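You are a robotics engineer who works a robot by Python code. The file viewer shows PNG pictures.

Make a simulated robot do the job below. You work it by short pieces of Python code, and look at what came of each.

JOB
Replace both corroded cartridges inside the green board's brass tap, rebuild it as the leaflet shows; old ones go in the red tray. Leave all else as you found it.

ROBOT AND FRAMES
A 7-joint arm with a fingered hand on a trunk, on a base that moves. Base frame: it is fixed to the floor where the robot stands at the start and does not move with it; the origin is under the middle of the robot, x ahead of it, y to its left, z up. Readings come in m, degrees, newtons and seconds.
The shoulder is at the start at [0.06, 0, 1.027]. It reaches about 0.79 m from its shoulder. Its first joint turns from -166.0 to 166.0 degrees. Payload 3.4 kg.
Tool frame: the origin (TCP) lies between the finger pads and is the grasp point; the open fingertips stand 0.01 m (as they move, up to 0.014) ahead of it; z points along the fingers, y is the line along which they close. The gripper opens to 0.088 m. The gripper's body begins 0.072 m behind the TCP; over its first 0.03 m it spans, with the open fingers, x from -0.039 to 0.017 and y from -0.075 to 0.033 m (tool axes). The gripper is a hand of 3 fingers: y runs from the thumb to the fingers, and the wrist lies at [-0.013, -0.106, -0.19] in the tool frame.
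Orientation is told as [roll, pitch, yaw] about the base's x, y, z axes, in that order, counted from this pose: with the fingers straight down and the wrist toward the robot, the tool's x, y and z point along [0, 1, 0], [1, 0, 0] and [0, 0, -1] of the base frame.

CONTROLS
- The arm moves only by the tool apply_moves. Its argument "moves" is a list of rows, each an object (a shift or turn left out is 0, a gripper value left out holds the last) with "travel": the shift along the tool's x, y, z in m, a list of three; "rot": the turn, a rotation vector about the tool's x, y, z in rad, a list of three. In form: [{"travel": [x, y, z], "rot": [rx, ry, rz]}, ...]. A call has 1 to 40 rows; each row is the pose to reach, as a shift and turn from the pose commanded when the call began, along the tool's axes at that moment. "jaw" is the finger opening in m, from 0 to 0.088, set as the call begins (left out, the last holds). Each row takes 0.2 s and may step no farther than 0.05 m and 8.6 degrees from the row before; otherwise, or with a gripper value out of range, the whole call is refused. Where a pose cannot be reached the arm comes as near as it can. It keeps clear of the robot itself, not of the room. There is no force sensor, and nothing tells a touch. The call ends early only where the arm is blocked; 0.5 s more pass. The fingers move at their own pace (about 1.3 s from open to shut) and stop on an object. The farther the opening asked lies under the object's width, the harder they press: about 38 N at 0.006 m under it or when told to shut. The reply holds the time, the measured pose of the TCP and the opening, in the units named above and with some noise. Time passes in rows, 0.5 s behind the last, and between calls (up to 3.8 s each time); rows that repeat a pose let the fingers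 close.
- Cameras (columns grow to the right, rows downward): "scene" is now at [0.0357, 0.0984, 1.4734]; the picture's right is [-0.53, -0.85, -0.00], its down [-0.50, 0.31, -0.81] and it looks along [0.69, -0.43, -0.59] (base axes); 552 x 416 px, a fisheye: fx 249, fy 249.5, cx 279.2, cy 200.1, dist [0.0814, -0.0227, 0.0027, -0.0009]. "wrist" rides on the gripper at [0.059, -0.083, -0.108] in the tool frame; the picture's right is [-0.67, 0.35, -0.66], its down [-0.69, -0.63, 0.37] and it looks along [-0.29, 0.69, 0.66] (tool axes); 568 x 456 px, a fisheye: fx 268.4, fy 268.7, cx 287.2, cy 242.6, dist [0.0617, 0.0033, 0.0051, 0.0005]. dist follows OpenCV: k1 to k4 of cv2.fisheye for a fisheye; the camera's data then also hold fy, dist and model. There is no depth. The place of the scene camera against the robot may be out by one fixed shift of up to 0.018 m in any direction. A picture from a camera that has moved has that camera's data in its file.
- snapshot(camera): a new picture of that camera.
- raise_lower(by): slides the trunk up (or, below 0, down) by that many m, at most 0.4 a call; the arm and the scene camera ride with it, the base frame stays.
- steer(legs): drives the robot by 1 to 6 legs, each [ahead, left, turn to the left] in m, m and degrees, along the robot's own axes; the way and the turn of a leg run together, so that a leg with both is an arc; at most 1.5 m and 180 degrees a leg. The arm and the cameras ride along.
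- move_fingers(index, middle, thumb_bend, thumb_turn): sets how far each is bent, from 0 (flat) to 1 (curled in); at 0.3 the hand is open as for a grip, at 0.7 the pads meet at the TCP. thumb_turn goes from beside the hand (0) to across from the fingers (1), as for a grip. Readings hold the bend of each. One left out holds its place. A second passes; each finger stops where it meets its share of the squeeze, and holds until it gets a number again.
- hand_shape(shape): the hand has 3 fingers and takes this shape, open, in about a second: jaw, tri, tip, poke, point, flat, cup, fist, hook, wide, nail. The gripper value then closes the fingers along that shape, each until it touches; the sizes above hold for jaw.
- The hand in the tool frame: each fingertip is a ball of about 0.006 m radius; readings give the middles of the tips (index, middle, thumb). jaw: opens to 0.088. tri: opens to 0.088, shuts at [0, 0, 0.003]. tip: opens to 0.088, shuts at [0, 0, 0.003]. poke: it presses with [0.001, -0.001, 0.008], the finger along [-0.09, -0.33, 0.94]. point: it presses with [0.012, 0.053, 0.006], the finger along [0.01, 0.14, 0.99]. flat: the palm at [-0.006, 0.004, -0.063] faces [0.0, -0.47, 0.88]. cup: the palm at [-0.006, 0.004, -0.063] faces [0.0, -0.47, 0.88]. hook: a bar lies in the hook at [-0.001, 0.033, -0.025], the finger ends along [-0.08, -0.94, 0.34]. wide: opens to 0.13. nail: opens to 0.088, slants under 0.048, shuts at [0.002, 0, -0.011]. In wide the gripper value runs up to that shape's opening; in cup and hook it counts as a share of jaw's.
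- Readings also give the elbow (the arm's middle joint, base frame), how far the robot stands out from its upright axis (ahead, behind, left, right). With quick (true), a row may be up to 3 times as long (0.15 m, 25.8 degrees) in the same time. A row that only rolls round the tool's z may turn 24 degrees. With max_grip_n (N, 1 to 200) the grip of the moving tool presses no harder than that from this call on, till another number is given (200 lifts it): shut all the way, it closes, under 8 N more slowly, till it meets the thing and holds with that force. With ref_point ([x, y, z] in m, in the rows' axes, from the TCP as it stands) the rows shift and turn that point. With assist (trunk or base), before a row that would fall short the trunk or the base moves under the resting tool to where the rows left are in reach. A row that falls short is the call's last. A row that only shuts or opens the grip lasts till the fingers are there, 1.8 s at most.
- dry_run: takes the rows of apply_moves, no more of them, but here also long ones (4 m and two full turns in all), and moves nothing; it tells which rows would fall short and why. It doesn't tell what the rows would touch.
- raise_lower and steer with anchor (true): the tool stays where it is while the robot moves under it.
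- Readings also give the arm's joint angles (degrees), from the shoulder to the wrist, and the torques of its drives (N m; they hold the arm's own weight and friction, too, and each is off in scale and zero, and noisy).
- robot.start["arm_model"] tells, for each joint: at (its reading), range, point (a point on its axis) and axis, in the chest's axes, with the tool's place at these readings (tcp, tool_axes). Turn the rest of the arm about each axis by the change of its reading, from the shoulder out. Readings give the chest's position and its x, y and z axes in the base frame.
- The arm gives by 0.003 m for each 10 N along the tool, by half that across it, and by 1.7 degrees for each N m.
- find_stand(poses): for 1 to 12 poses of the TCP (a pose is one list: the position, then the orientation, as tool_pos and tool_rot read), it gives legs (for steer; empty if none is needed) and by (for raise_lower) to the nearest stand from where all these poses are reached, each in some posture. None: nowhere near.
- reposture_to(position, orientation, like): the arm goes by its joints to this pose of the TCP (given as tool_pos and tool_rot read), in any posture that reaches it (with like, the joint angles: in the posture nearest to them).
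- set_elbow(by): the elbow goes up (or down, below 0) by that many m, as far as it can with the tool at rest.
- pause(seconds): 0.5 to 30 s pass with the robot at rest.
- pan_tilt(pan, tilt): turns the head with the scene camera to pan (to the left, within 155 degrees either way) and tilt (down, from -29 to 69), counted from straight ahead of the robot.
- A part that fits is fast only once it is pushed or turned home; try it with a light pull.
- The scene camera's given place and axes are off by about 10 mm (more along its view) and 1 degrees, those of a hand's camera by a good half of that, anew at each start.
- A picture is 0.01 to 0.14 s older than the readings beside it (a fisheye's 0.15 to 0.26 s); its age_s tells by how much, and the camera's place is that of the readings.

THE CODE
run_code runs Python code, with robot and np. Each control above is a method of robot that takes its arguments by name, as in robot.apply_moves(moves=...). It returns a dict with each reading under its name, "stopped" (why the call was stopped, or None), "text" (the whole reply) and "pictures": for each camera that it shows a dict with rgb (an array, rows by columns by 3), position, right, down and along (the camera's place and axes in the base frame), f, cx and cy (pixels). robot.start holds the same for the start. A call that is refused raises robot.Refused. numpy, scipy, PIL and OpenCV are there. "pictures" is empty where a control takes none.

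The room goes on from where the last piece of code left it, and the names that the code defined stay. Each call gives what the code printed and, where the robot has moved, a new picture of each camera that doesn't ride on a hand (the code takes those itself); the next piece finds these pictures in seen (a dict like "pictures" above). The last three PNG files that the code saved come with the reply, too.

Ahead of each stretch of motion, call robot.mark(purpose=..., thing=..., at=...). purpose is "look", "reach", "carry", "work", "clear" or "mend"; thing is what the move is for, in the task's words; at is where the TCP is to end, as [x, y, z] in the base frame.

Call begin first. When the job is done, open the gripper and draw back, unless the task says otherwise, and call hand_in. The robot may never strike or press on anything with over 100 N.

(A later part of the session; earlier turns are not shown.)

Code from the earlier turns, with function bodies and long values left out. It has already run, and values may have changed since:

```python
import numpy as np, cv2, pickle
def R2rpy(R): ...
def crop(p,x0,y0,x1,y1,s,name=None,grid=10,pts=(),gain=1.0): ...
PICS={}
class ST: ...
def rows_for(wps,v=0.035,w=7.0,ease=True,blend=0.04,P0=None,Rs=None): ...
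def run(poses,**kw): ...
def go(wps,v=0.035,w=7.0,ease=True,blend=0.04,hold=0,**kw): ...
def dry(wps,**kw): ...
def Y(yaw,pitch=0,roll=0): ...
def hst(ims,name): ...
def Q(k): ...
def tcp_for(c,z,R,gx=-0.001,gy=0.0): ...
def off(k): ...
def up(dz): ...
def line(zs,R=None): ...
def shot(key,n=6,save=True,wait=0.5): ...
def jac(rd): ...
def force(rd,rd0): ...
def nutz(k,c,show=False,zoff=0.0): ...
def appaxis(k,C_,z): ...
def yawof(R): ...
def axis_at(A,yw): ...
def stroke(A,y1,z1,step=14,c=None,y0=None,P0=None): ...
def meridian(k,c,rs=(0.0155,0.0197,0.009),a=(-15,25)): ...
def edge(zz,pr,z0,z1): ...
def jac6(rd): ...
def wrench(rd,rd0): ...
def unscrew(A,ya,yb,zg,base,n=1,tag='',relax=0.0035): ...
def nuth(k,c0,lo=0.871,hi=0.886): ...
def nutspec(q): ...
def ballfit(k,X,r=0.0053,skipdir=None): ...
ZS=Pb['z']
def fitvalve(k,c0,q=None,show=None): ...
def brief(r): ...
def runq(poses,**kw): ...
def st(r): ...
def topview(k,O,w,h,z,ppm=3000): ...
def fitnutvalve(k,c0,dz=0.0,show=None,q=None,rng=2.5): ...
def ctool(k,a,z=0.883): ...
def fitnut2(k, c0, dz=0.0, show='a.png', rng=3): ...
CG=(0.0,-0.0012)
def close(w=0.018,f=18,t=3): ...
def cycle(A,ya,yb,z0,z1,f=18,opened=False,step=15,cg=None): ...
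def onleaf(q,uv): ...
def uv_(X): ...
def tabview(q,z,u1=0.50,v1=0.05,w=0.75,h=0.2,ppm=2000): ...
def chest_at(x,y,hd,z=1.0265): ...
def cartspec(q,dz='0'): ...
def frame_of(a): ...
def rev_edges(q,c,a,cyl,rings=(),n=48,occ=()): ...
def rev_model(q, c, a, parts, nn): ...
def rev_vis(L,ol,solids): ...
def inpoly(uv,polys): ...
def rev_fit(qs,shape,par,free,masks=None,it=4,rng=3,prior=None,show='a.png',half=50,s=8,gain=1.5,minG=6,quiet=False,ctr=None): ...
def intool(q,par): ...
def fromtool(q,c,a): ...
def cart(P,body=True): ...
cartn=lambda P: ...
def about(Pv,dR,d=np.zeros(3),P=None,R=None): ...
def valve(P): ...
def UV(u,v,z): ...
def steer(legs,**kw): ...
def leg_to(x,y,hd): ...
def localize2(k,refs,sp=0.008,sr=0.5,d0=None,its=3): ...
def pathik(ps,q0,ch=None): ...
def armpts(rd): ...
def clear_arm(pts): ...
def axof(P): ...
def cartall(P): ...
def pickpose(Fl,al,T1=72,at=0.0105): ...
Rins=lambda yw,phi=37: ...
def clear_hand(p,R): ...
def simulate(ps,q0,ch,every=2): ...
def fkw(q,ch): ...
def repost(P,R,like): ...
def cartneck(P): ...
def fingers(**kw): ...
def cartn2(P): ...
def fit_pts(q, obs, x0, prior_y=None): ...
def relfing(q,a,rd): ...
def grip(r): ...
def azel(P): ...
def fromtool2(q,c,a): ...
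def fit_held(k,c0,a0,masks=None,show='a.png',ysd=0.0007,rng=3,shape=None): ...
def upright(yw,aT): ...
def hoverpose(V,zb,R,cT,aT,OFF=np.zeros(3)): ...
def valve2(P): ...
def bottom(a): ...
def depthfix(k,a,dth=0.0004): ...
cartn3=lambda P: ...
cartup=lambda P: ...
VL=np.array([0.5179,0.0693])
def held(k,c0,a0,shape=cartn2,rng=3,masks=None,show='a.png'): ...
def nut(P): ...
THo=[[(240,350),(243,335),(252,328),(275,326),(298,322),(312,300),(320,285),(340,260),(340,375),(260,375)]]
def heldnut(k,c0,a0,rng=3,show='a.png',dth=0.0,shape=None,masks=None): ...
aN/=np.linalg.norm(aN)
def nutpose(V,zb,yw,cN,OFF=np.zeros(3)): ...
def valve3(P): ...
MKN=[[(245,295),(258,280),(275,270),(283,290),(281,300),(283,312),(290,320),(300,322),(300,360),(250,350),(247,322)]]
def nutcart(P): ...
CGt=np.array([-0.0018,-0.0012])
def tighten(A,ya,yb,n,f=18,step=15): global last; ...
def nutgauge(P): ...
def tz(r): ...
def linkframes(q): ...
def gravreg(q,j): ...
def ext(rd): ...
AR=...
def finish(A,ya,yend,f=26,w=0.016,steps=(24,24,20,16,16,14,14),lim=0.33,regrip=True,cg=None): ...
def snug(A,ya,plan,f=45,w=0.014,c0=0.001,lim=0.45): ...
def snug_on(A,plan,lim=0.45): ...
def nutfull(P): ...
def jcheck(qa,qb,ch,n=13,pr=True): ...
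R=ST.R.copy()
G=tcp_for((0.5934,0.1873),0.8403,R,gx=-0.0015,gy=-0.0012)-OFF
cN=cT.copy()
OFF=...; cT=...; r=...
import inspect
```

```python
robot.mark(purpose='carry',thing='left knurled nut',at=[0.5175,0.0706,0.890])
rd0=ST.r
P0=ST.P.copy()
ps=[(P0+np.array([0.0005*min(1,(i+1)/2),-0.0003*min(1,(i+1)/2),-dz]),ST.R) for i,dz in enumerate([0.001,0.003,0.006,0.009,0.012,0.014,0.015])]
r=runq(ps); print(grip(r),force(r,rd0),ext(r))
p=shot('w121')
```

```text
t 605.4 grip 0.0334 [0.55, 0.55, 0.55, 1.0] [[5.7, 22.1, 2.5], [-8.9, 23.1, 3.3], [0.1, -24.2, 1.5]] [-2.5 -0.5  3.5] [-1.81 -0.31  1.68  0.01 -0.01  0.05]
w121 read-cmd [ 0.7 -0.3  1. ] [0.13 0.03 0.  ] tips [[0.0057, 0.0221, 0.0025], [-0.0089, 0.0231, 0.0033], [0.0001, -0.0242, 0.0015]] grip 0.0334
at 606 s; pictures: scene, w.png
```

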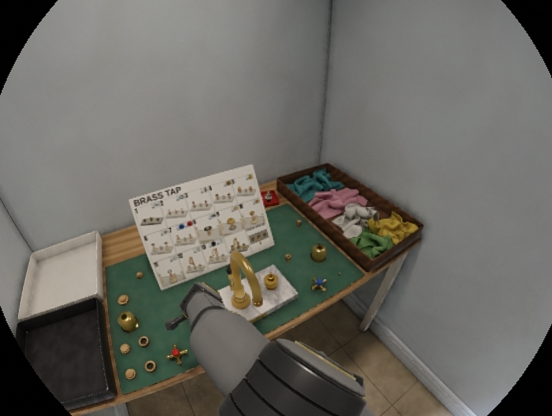

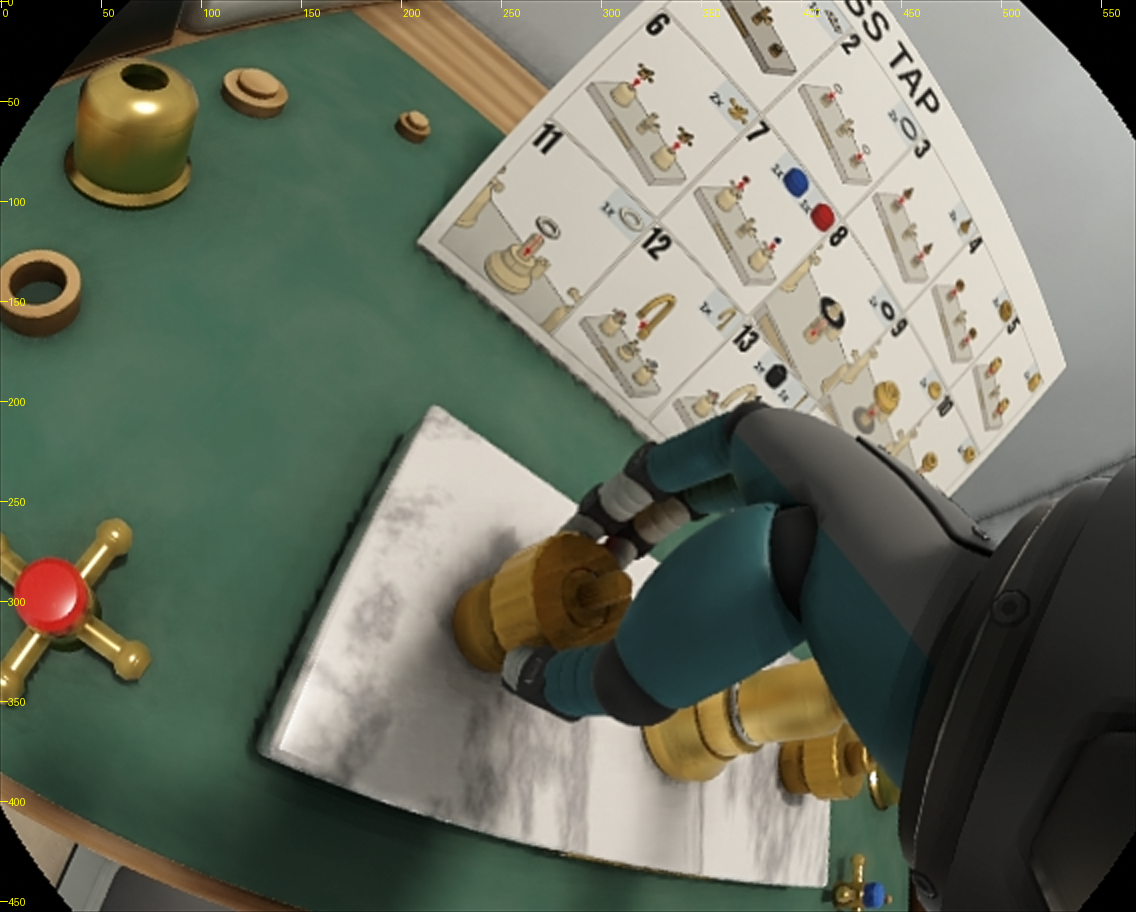

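```python
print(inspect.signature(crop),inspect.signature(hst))
crop(PICS['w121'],210,240,330,370,8,'a.png',grid=10)
crop(PICS['w120'],210,240,330,370,8,'b.png',grid=10)
for k in ['w120','w121']:
    print(PICS[k]['rd']['tool_pos'],PICS[k]['P'])
print(cN)
```

```text
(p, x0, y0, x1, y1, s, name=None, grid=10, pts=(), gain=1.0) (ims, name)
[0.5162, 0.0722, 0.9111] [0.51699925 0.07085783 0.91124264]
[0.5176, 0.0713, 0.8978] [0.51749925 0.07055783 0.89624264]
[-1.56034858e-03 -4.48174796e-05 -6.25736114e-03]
at 606 s; pictures: a.png, b.png
```

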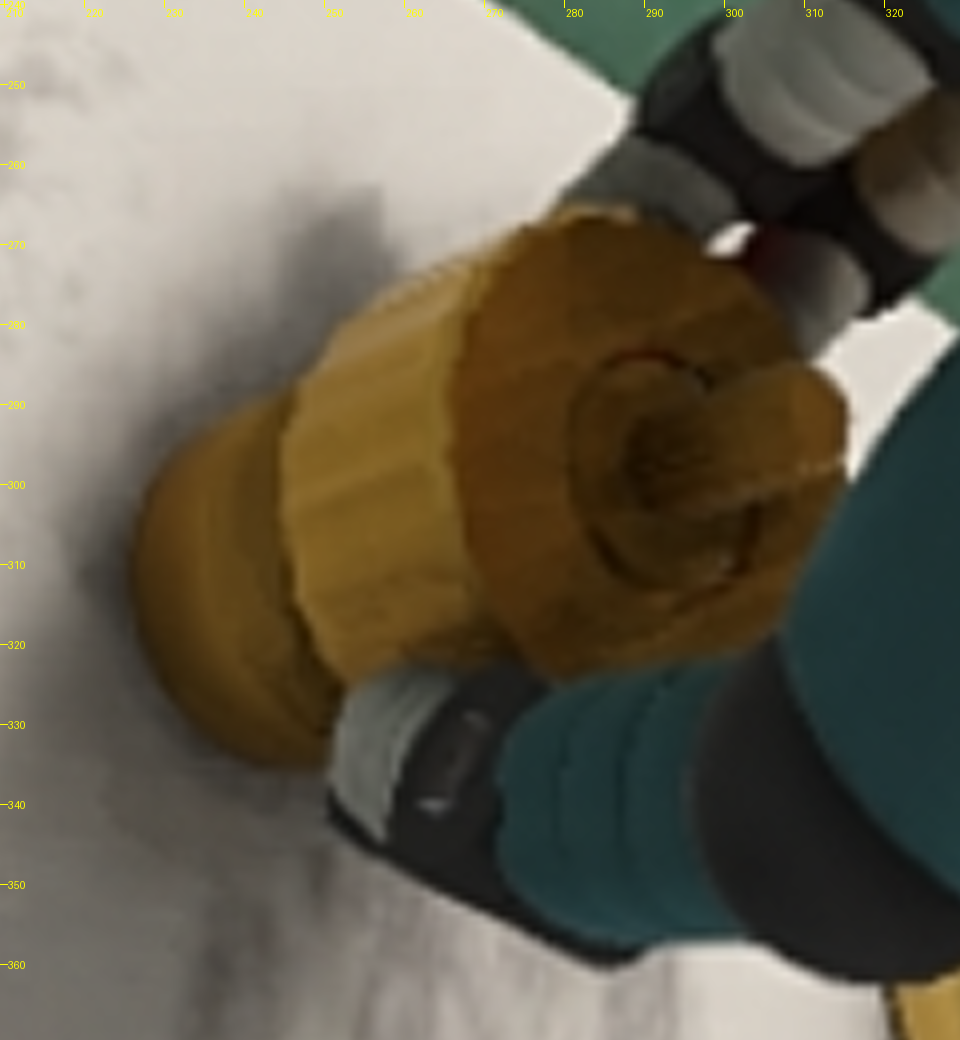

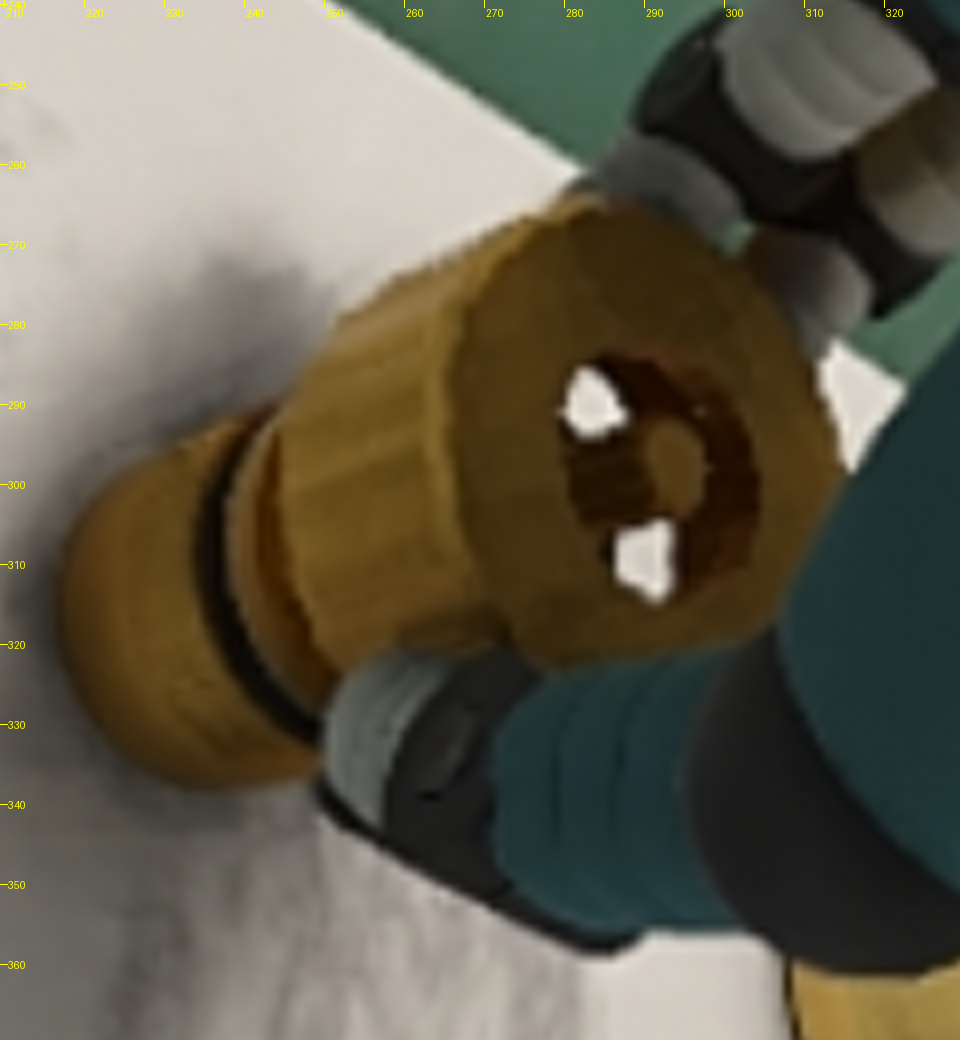

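```python
P0=ST.P.copy()
ps=[(P0+np.array([-0.0004,0,-dz]),ST.R) for dz in [0.0005,0.002,0.0035,0.0045]]
r=runq(ps); print(grip(r),force(r,rd0),ext(r),r['tool_pos'])
if force(r,rd0)[2]<5:
    r=runq(line([-0.0008,-0.0015])); print(grip(r),force(r,rd0),ext(r),r['tool_pos'])
p=shot('w122')
crop(p,210,240,330,370,8,'a.png',grid=10)
```

```text
t 606.9 grip 0.0334 [0.55, 0.55, 0.55, 1.0] [[5.7, 22.1, 2.5], [-8.6, 22.0, 2.8], [0.1, -24.2, 1.5]] [-2.7  1.   5.7] [-1.98  1.25  3.92  0.   -0.    0.01] [0.5184, 0.0702, 0.8927]
w122 read-cmd [ 1.2 -0.9  1. ] [ 0.14  0.05 -0.03] tips [[0.0057, 0.0221, 0.0025], [-0.0086, 0.022, 0.0028], [0.0012, -0.0241, 0.0019]] grip 0.0334
at 607 s; pictures: scene, w.png, a.png
```

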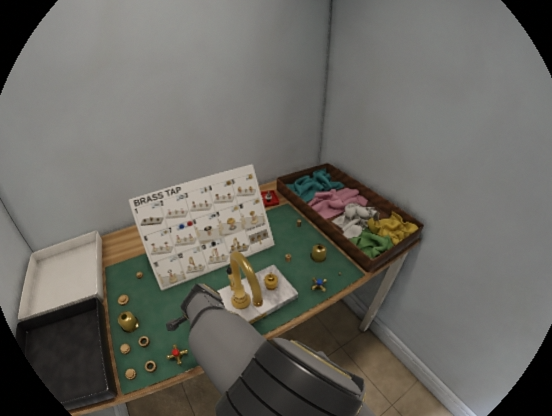

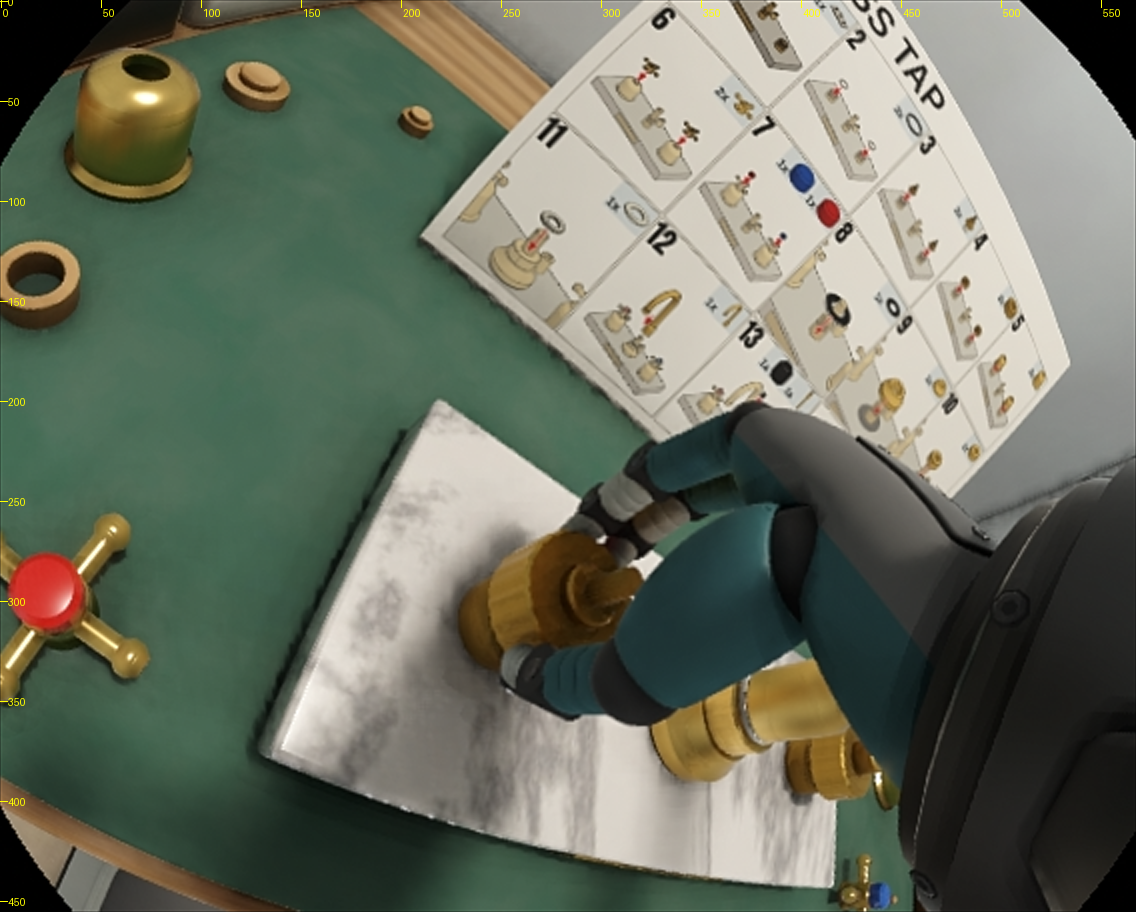

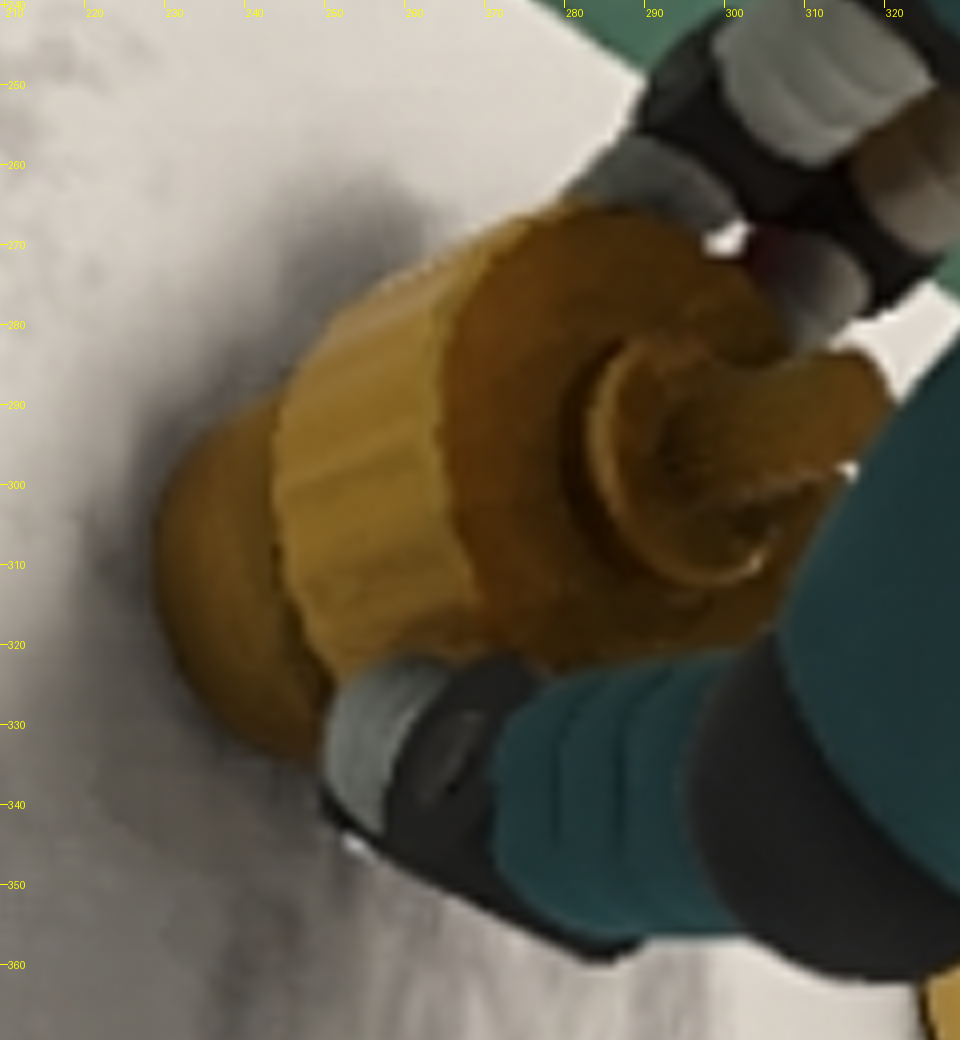

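```python
localize2('w122',['w42','w38'])
q=Q('w122'); print(off('w122'))
a=rev_fit([q],nutfull,dict(x=0.5181,y=0.0691,z=ZS,h=0.043,n=0.047),['x','y','h'],masks=[THo],show='a.png',half=52,s=9)
print(a)
print(intool(q,dict(x=a['x'],y=a['y'],z=ZS+a['h'],tx=0,ty=0)))
print(appaxis('w122',(a['x'],a['y']),ZS+a['h']))
```

```text
w122 n [60, 60] d [0.  0.4 0.5] [ 0.01  0.   -0.05] off [ 1.2 -0.6  1.5] rms 0.05
[ 0.00123082 -0.00055608  0.0014584 ]
{'x': '0.5173+-0.08', 'y': '0.0691+-0.06', 'h': '0.0441+-0.12'} n 94 cost 1.09
{'x': 0.5172941965418786, 'y': 0.0691304952880816, 'z': np.float64(0.8566264655826572), 'h': 0.044096188064542234, 'n': 0.047, 'tx': 0.0, 'ty': 0.0, 'cost': 1.092537003564401}
(array([-0.00088858, -0.00101135, -0.00752292]), array([ 0.0026225 , -0.00103959, -0.99999602]))
w122 c tool [-0.9 -1.  -7.5] axis in command space [0.5161 0.0697 0.8993]
[0.5160575  0.06970509]
at 607 s; pictures: a.png
```

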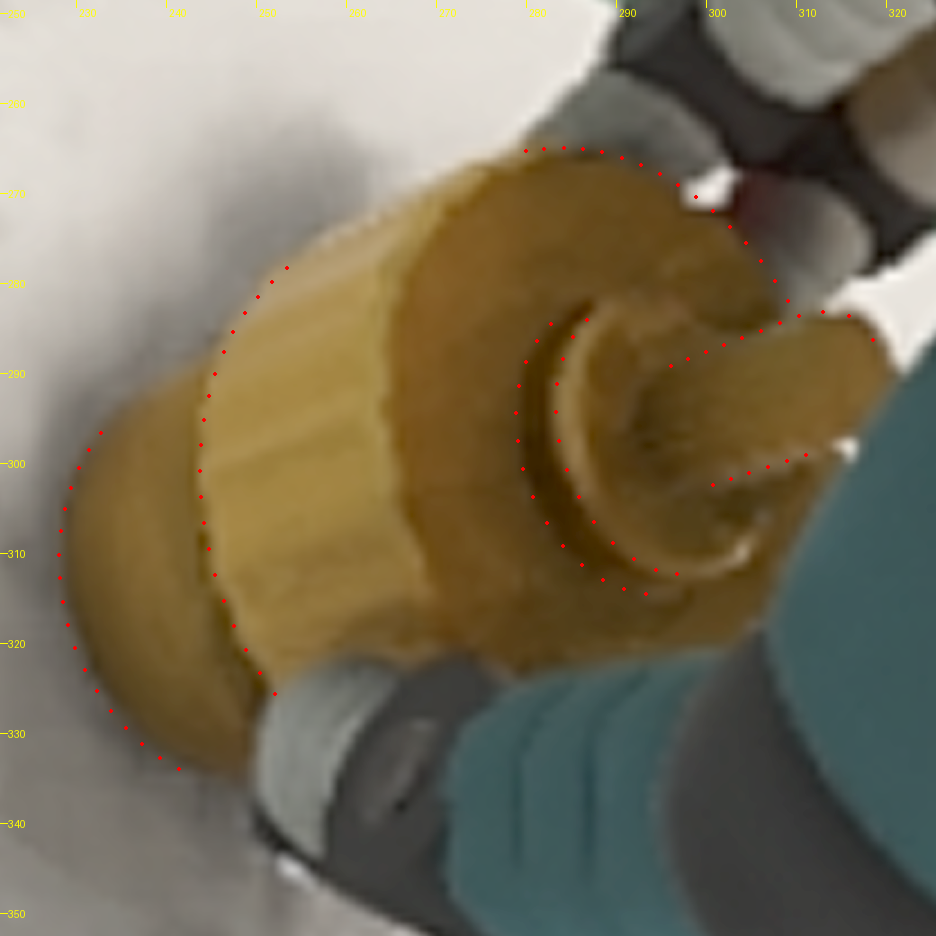

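```python
P0=ST.P.copy()
ps=[(P0+np.array([-0.0005,0.0002,-dz]),ST.R) for dz in [0.0008,0.0017,0.0024]]
r=runq(ps); print(grip(r),force(r,rd0),ext(r),r['tool_pos'])
p=shot('w123',save=False)
localize2('w123',['w42','w38'])
q=Q('w123'); print(off('w123'))
a=rev_fit([q],nutfull,dict(x=0.5178,y=0.0691,z=ZS,h=0.0422,n=0.047),['x','y','h'],masks=[THo],show='a.png',half=52,s=9)
print(appaxis('w123',(a['x'],a['y']),ZS+a['h']))
```

```text
t 608.1 grip 0.0335 [0.55, 0.55, 0.55, 1.0] [[5.8, 22.5, 3.2], [-8.4, 23.3, 3.2], [1.2, -24.1, 1.9]] [-0.7  0.9  8.7] [ 0.21  1.12  6.65  0.01 -0.    0.06] [0.5175, 0.0709, 0.8906]
w123 read-cmd [ 0.5 -0.2  1.5] [ 0.2  -0.13  0.  ] tips [[0.0058, 0.0225, 0.0032], [-0.0084, 0.0233, 0.0032], [0.0012, -0.0241, 0.0019]] grip 0.0335
w123 n [60, 60] d [ 1.  -0.2  0.7] [-0.01  0.01 -0.08] off [ 1.5 -0.4  2.2] rms 0.07
[ 0.00154566 -0.00042001  0.00216741]
{'x': '0.5175+-0.08', 'y': '0.0694+-0.06', 'h': '0.0425+-0.12'} n 94 cost 1.1
w123 c tool [-1.  -0.6 -7.6] axis in command space [0.516  0.0698 0.897 ]
[0.51599859 0.0698236 ]
at 609 s; pictures: scene, a.png
```

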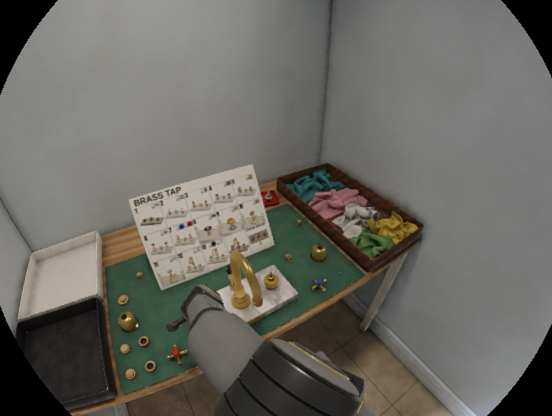

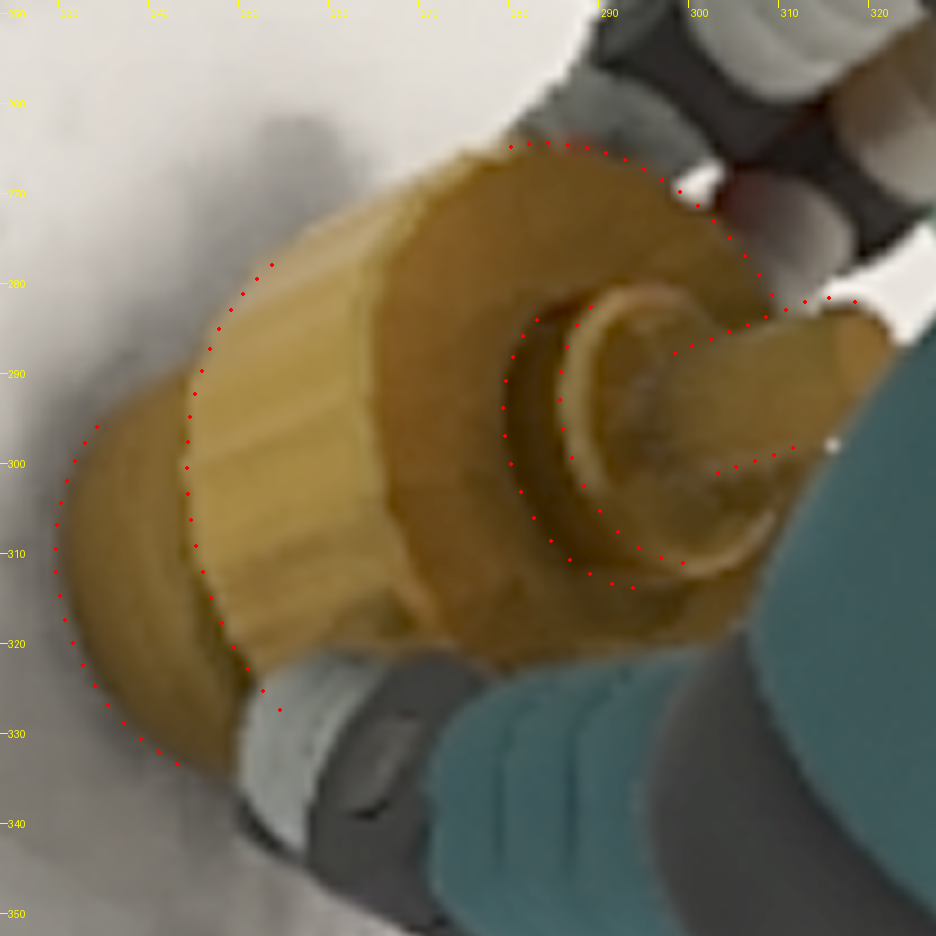

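```python
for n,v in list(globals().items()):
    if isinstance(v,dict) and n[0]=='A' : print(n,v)
for k in PICS:
    p=PICS[k]
    if 'P' in p and np.hypot(p['P'][0]-0.52,p['P'][1]-0.069)<0.02 and p['P'][2]<0.91:
        try: print(k,np.round(p['P'],4),round(yawof(p['R']),1),np.round(off(k)*1e3,1),np.round(p['rd']['joint angles']).astype(int))
        except Exception as e: print(k,e)
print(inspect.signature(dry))
```

```text
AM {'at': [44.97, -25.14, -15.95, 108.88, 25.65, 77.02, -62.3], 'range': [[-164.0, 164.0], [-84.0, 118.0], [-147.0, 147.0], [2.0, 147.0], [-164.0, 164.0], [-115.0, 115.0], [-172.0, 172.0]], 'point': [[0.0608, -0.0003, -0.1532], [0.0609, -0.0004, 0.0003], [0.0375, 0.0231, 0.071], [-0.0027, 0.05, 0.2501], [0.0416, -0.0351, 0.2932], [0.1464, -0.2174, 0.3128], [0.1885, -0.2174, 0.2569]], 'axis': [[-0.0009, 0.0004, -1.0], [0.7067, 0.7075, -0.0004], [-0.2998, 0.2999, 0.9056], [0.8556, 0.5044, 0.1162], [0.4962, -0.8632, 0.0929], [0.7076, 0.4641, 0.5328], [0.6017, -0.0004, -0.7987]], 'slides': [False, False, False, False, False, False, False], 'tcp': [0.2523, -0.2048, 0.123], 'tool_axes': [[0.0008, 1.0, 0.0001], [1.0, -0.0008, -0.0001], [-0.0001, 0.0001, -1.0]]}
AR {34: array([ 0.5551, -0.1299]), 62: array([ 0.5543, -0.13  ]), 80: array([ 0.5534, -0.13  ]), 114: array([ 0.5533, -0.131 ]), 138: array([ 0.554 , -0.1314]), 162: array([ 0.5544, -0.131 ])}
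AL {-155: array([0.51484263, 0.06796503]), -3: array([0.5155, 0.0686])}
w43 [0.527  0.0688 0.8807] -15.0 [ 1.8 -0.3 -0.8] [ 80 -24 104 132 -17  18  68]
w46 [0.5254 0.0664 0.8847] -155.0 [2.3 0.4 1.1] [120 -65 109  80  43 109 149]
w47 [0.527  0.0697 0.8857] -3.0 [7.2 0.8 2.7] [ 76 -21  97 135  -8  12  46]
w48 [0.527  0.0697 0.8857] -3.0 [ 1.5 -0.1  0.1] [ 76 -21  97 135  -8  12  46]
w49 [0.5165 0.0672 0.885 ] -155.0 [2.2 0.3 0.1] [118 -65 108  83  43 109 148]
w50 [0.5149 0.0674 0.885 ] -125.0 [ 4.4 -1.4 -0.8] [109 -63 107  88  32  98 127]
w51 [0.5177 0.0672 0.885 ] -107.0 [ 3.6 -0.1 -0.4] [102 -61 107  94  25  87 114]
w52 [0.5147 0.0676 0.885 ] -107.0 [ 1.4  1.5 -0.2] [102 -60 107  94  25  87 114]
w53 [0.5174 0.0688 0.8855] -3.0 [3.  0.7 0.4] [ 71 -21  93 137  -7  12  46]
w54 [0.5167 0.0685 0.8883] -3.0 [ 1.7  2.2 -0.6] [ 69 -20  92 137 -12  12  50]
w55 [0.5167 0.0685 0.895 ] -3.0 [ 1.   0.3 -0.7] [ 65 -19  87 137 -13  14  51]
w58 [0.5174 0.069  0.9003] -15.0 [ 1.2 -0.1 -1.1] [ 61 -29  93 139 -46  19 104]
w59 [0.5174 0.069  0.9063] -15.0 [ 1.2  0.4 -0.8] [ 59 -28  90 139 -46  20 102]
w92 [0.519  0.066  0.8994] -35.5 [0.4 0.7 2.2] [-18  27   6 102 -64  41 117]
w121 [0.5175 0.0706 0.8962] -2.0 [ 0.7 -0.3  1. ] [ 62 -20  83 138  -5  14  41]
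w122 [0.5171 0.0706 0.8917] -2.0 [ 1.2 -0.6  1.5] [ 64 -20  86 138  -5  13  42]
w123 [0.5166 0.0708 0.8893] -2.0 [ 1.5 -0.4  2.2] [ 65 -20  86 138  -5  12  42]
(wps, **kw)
at 609 s; pictures: none, as the robot has not moved
```

```python
robot.mark(purpose='work',thing='left knurled nut',at=[0.516,0.069,0.885])
AL={-2:np.array([0.5160,0.0698]),-60:np.array([0.5154,0.0693]),-110:np.array([0.5151,0.0690]),-155:np.array([0.5155,0.0688])}
z=ST.P[2]
r=runq(stroke(AL,-80,z-0.0002,step=11),max_grip_n=16); print(st(r),grip(r),ext(r))
E=ext(r)
if np.hypot(*E[:2])<8 and r['grip_width']>0.028:
    r=runq(stroke(AL,-155,z-0.0004,step=11)); print(st(r),grip(r),ext(r))
p=shot('w124')
```

```text
t 610.9 err [1.3 0.3 0.5] yaw -79.8 grip 0.0328 q [89, -57, 101, 107, 21, 70, 94] t 610.9 grip 0.0328 [0.56, 0.56, 0.55, 1.0] [[5.2, 22.5, 2.7], [-8.4, 21.9, 2.1], [2.1, -24.0, 3.3]] [ 2.99  1.22  3.6   0.   -0.02  0.09]
t 613.0 err [ 1.3 -0.3  1.1] yaw -154.5 grip 0.0328 q [117, -63, 108, 84, 42, 109, 148] t 613.0 grip 0.0328 [0.57, 0.56, 0.55, 1.0] [[4.1, 20.6, 2.9], [-10.2, 21.0, 3.4], [-1.0, -24.6, 1.4]] [ 4.17 -0.22  1.26 -0.02 -0.02  0.09]
w124 read-cmd [ 1.5 -0.3  1.8] [-0.24 -0.15  0.35] tips [[0.0041, 0.0206, 0.0029], [-0.0102, 0.021, 0.0034], [-0.001, -0.0246, 0.0014]] grip 0.0328
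at 614 s; pictures: scene, w.png
```

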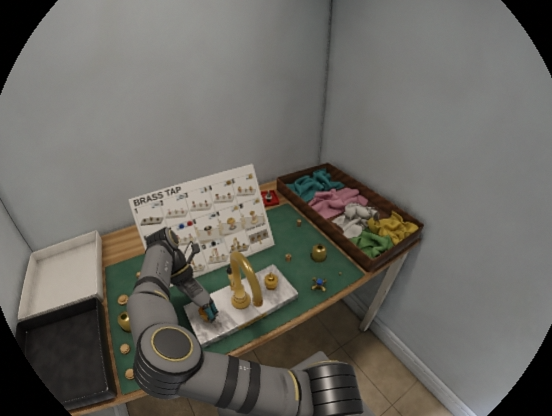

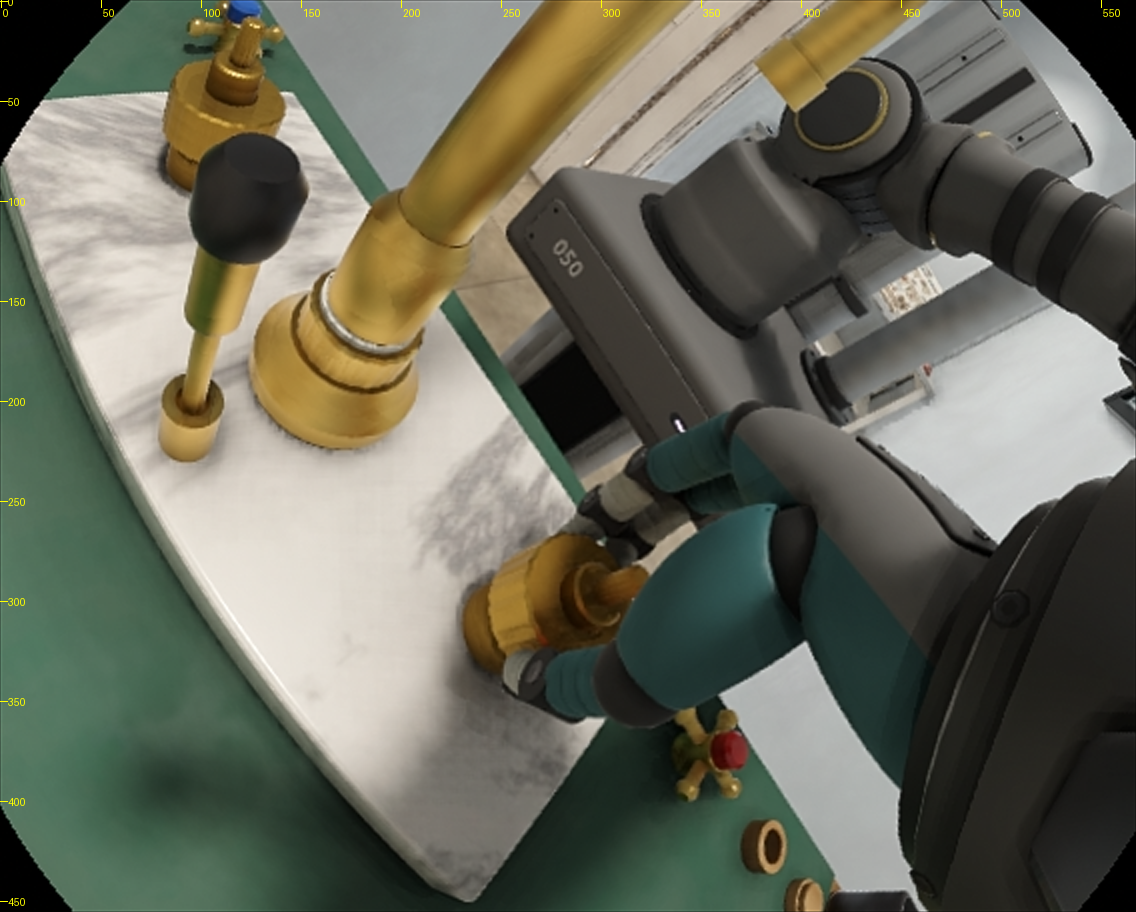

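```python
AL={-2:np.array([0.5160,0.0698]),-60:np.array([0.5158,0.0695]),-110:np.array([0.5158,0.0692]),-155:np.array([0.5163,0.0688])}
ok=tighten(AL,-3,-155,3); print(ok,ext(ST.r),ST.P)
p=shot('w125',wait=0.5,save=False)
localize2('w125',['w46','w49'])
q=Q('w125'); print(off('w125'))
a=rev_fit([q],nutfull,dict(x=0.5178,y=0.0691,z=ZS,h=0.040,n=0.047),['x','y','h'],masks=[THo],show='a.png',half=52,s=9)
print(appaxis('w125',(a['x'],a['y']),ZS+a['h']))
```

```text
t 621.5 err [-0.4  0.3  0.9] [ 2.8 -1.2 -0.9] yaw -155.2 grip 0.0319 0.0308 tips [[5.2, 21.6], [-10.0, 23.6], [-1.1, -23.8]] [[6.6, 20.3], [-8.9, 21.8], [-1.0, -23.9]] tq [-0.14, 1.41, -0.05]
t 629.2 err [-1.5 -0.3 -0.7] [ 0.7  0.2 -1. ] yaw -155.3 grip 0.0311 0.0296 tips [[4.9, 21.8], [-8.8, 22.8], [-0.2, -22.5]] [[4.4, 20.8], [-9.8, 22.0], [-0.5, -24.5]] tq [-0.55, 1.17, 0.09]
t 637.3 err [-0.3  1.2 -0.6] [ 0.8 -1.4 -0.1] yaw -155.1 grip 0.0302 0.0287 tips [[4.5, 20.8], [-8.9, 23.3], [0.9, -23.1]] [[6.2, 18.4], [-9.0, 21.0], [0.2, -25.1]] tq [0.04, 1.54, -0.04]
True [ 5.63 -1.4   0.91 -0.   -0.02  0.04] [0.51597314 0.0666615  0.88704264]
w125 read-cmd [ 1.4 -1.2  0.2] [-0.22  0.14 -0.11] tips [[0.0062, 0.0184, 0.0029], [-0.009, 0.021, 0.0029], [0.0002, -0.0251, 0.0033]] grip 0.0287
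Traceback (most recent call last):
  File "code209", line 4, in <module>
    localize2('w125',['w46','w49'])
    ~~~~~~~~~^^^^^^^^^^^^^^^^^^^^^^
  File "code116", line 6, in localize2
    m=leafmatch(a,k)
  File "code19", line 6, in leafmatch
    m=match_plane(qa,qb,O+0.01*e1+0.01*e2,e1,e2,0.39,0.275,ppm,patch=patch,search=search,nmax=nmax*2,thr=thr)
  File "code10", line 13, in match_plane
    for c in cs[:,0].astype(int):
             ~~^^^^^
TypeError: 'NoneType' object is not subscriptable
at 638 s; pictures: scene
```

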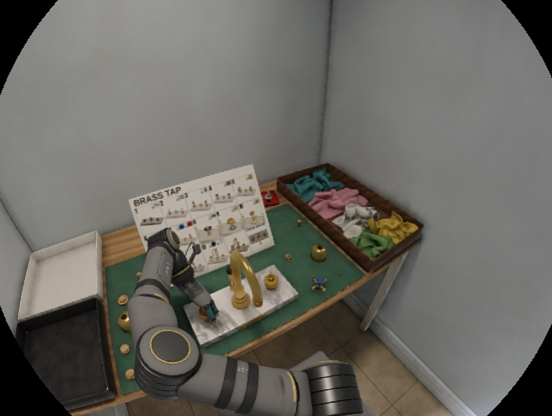

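```python
for k in ['w124','w125']:
    q=Q(k); print(k,off(k))
    a=rev_fit([q],nutfull,dict(x=0.5178,y=0.0691,z=ZS,h=0.041,n=0.047),['x','y','h'],masks=[THo],show='a.png' if k=='w124' else 'b.png',half=52,s=9)
    print(appaxis(k,(a['x'],a['y']),ZS+a['h']))
crop(PICS['w125'],210,240,330,370,8,'c.png',grid=10,gain=1.5)
```

```text
w124 [ 0.00147917 -0.00028187  0.00178022]
{'x': '0.5176+-0.07', 'y': '0.0691+-0.06', 'h': '0.0416+-0.12'} n 93 cost 0.89
w124 c tool [-1.2 -1.4 -7.5] axis in command space [0.5162 0.0694 0.8965]
[0.51615549 0.06938985]
w125 [ 0.00142596 -0.00120871  0.00024658]
{'x': '0.5181+-0.07', 'y': '0.0687+-0.06', 'h': '0.0397+-0.12'} n 83 cost 0.88
w125 c tool [-2.7 -2.  -9.1] axis in command space [0.5167 0.0699 0.8961]
[0.51666473 0.06991734]
at 638 s; pictures: a.png, b.png, c.png
```

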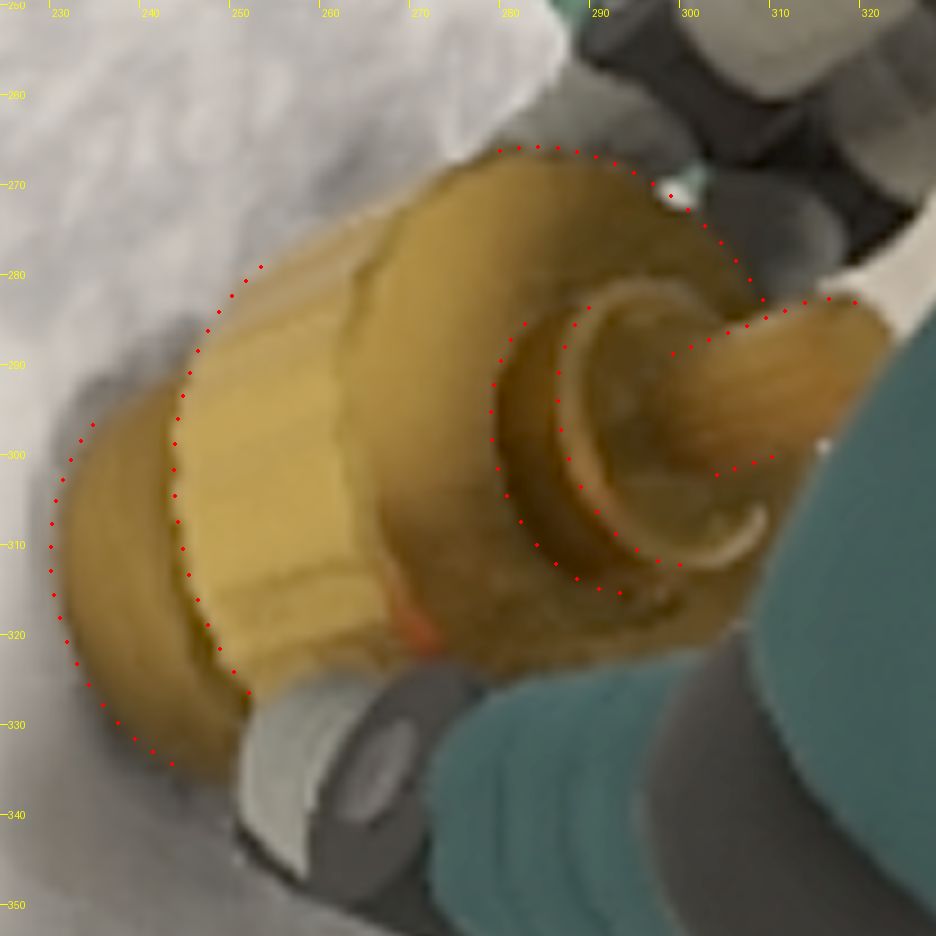

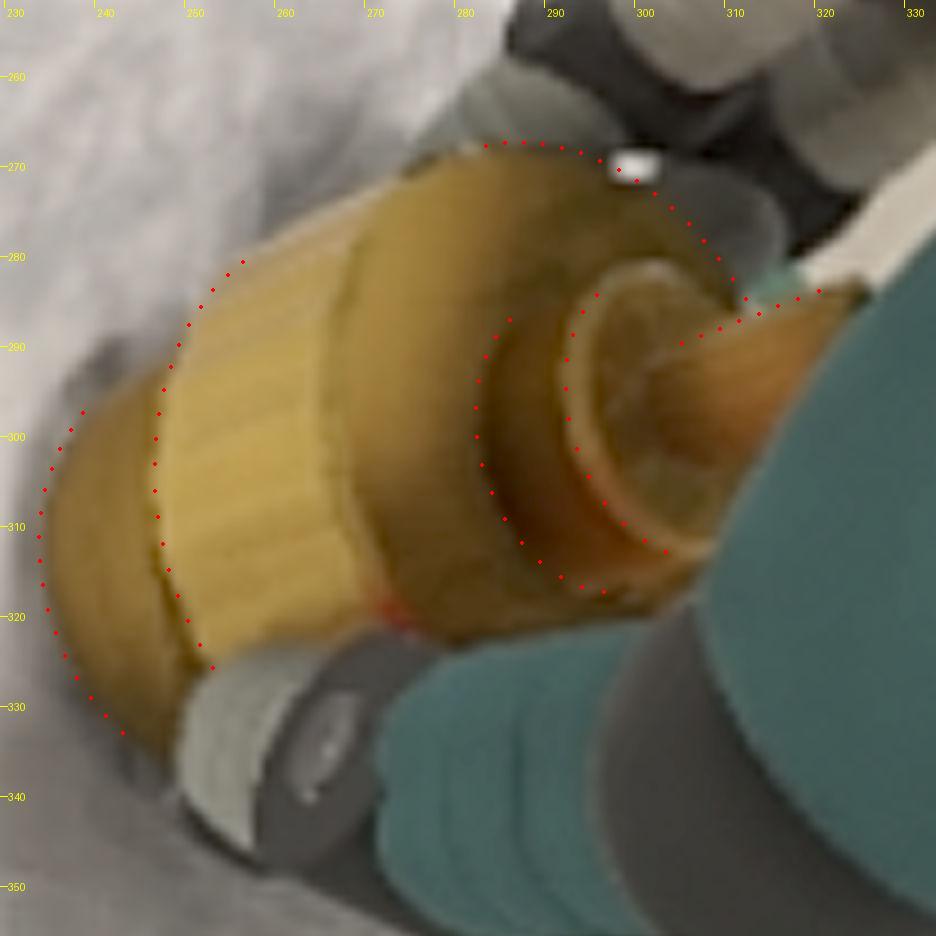

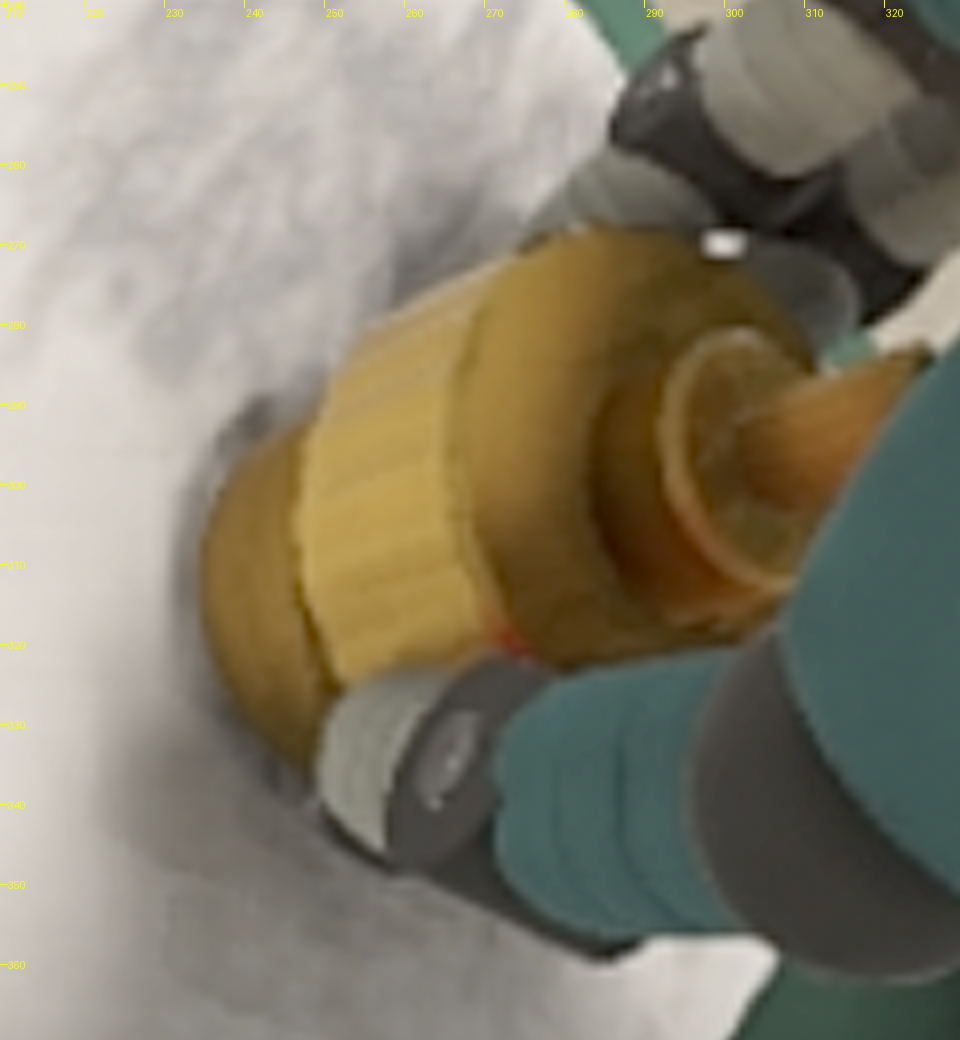

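```python
AL={-2:np.array([0.5160,0.0698]),-60:np.array([0.5160,0.0697]),-110:np.array([0.5162,0.0695]),-155:np.array([0.5168,0.0695])}
z0=ST.P[2]+0.0013
r0,r1,r2=cycle(AL,-3,-155,z0,z0-0.0006,f=18,step=15,cg=CGt)
print(grip(r1),ext(r1)); print(grip(r2),ext(r2))
if r2 is not None and r2['grip_width']>0.027:
    ok=tighten(AL,-3,-155,3); print(ok,ext(ST.r),ST.P)
p=shot('w126',wait=0.5,save=False)
q=Q('w126'); print(off('w126'))
a=rev_fit([q],nutfull,dict(x=0.5178,y=0.0691,z=ZS,h=0.0372,n=0.047),['x','y','h'],masks=[THo],show='a.png',half=52,s=9)
print(appaxis('w126',(a['x'],a['y']),ZS+a['h']))
```

```text
t 642.7 grip 0.0303 [0.56, 0.55, 0.55, 1.0] [[4.5, 21.3, 2.6], [-9.5, 22.0, 3.8], [0.8, -22.8, 1.5]] [ 3.25  0.47 -1.45 -0.01  0.01  0.04]
t 645.7 grip 0.0292 [0.57, 0.56, 0.55, 1.0] [[5.7, 19.8, 4.2], [-8.8, 20.2, 4.0], [1.6, -24.0, 1.8]] [ 0.86 -3.57 -1.15 -0.02 -0.02  0.09]
t 653.8 err [-0.2  0.7  0.9] [ 1.7 -0.5 -0. ] yaw -155.3 grip 0.0327 0.0308 tips [[5.2, 22.2], [-10.0, 23.2], [1.0, -22.7]] [[5.7, 20.8], [-9.0, 22.2], [0.5, -23.4]] tq [0.49, 1.34, -0.06]
t 661.5 err [-0.6  0.2 -0.4] [ 1.  -2.  -0.9] yaw -155.3 grip 0.0324 0.0295 tips [[5.1, 21.9], [-9.5, 22.9], [1.4, -22.5]] [[6.5, 20.7], [-9.1, 22.4], [1.1, -24.1]] tq [-0.02, 0.93, -0.06]
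t 669.4 err [-1.1  0.1 -0.2] [ 0.4 -1.5  0.2] yaw -155.3 grip 0.0302 0.0298 tips [[4.8, 22.3], [-8.6, 21.8], [1.5, -23.1]] [[5.1, 21.7], [-8.6, 21.8], [0.5, -23.7]] tq [0.22, 0.89, -0.02]
True [ 0.78 -2.97 -2.41  0.01 -0.    0.06] [0.51647314 0.0673615  0.88584264]
w126 read-cmd [ 1.1 -1.   0.4] [-0.12 -0.   -0.26] tips [[0.0051, 0.0217, 0.0033], [-0.0086, 0.0218, 0.0034], [0.0005, -0.0237, 0.0032]] grip 0.0298
[ 0.00110319 -0.00101022  0.00036163]
{'x': '0.5182+-0.08', 'y': '0.0685+-0.05', 'h': '0.0373+-0.13'} n 86 cost 1.0
w126 c tool [-1.6 -1.5 -7.8] axis in command space [0.5171 0.0695 0.8936]
[0.51712467 0.06948193]
at 670 s; pictures: scene, a.png
```

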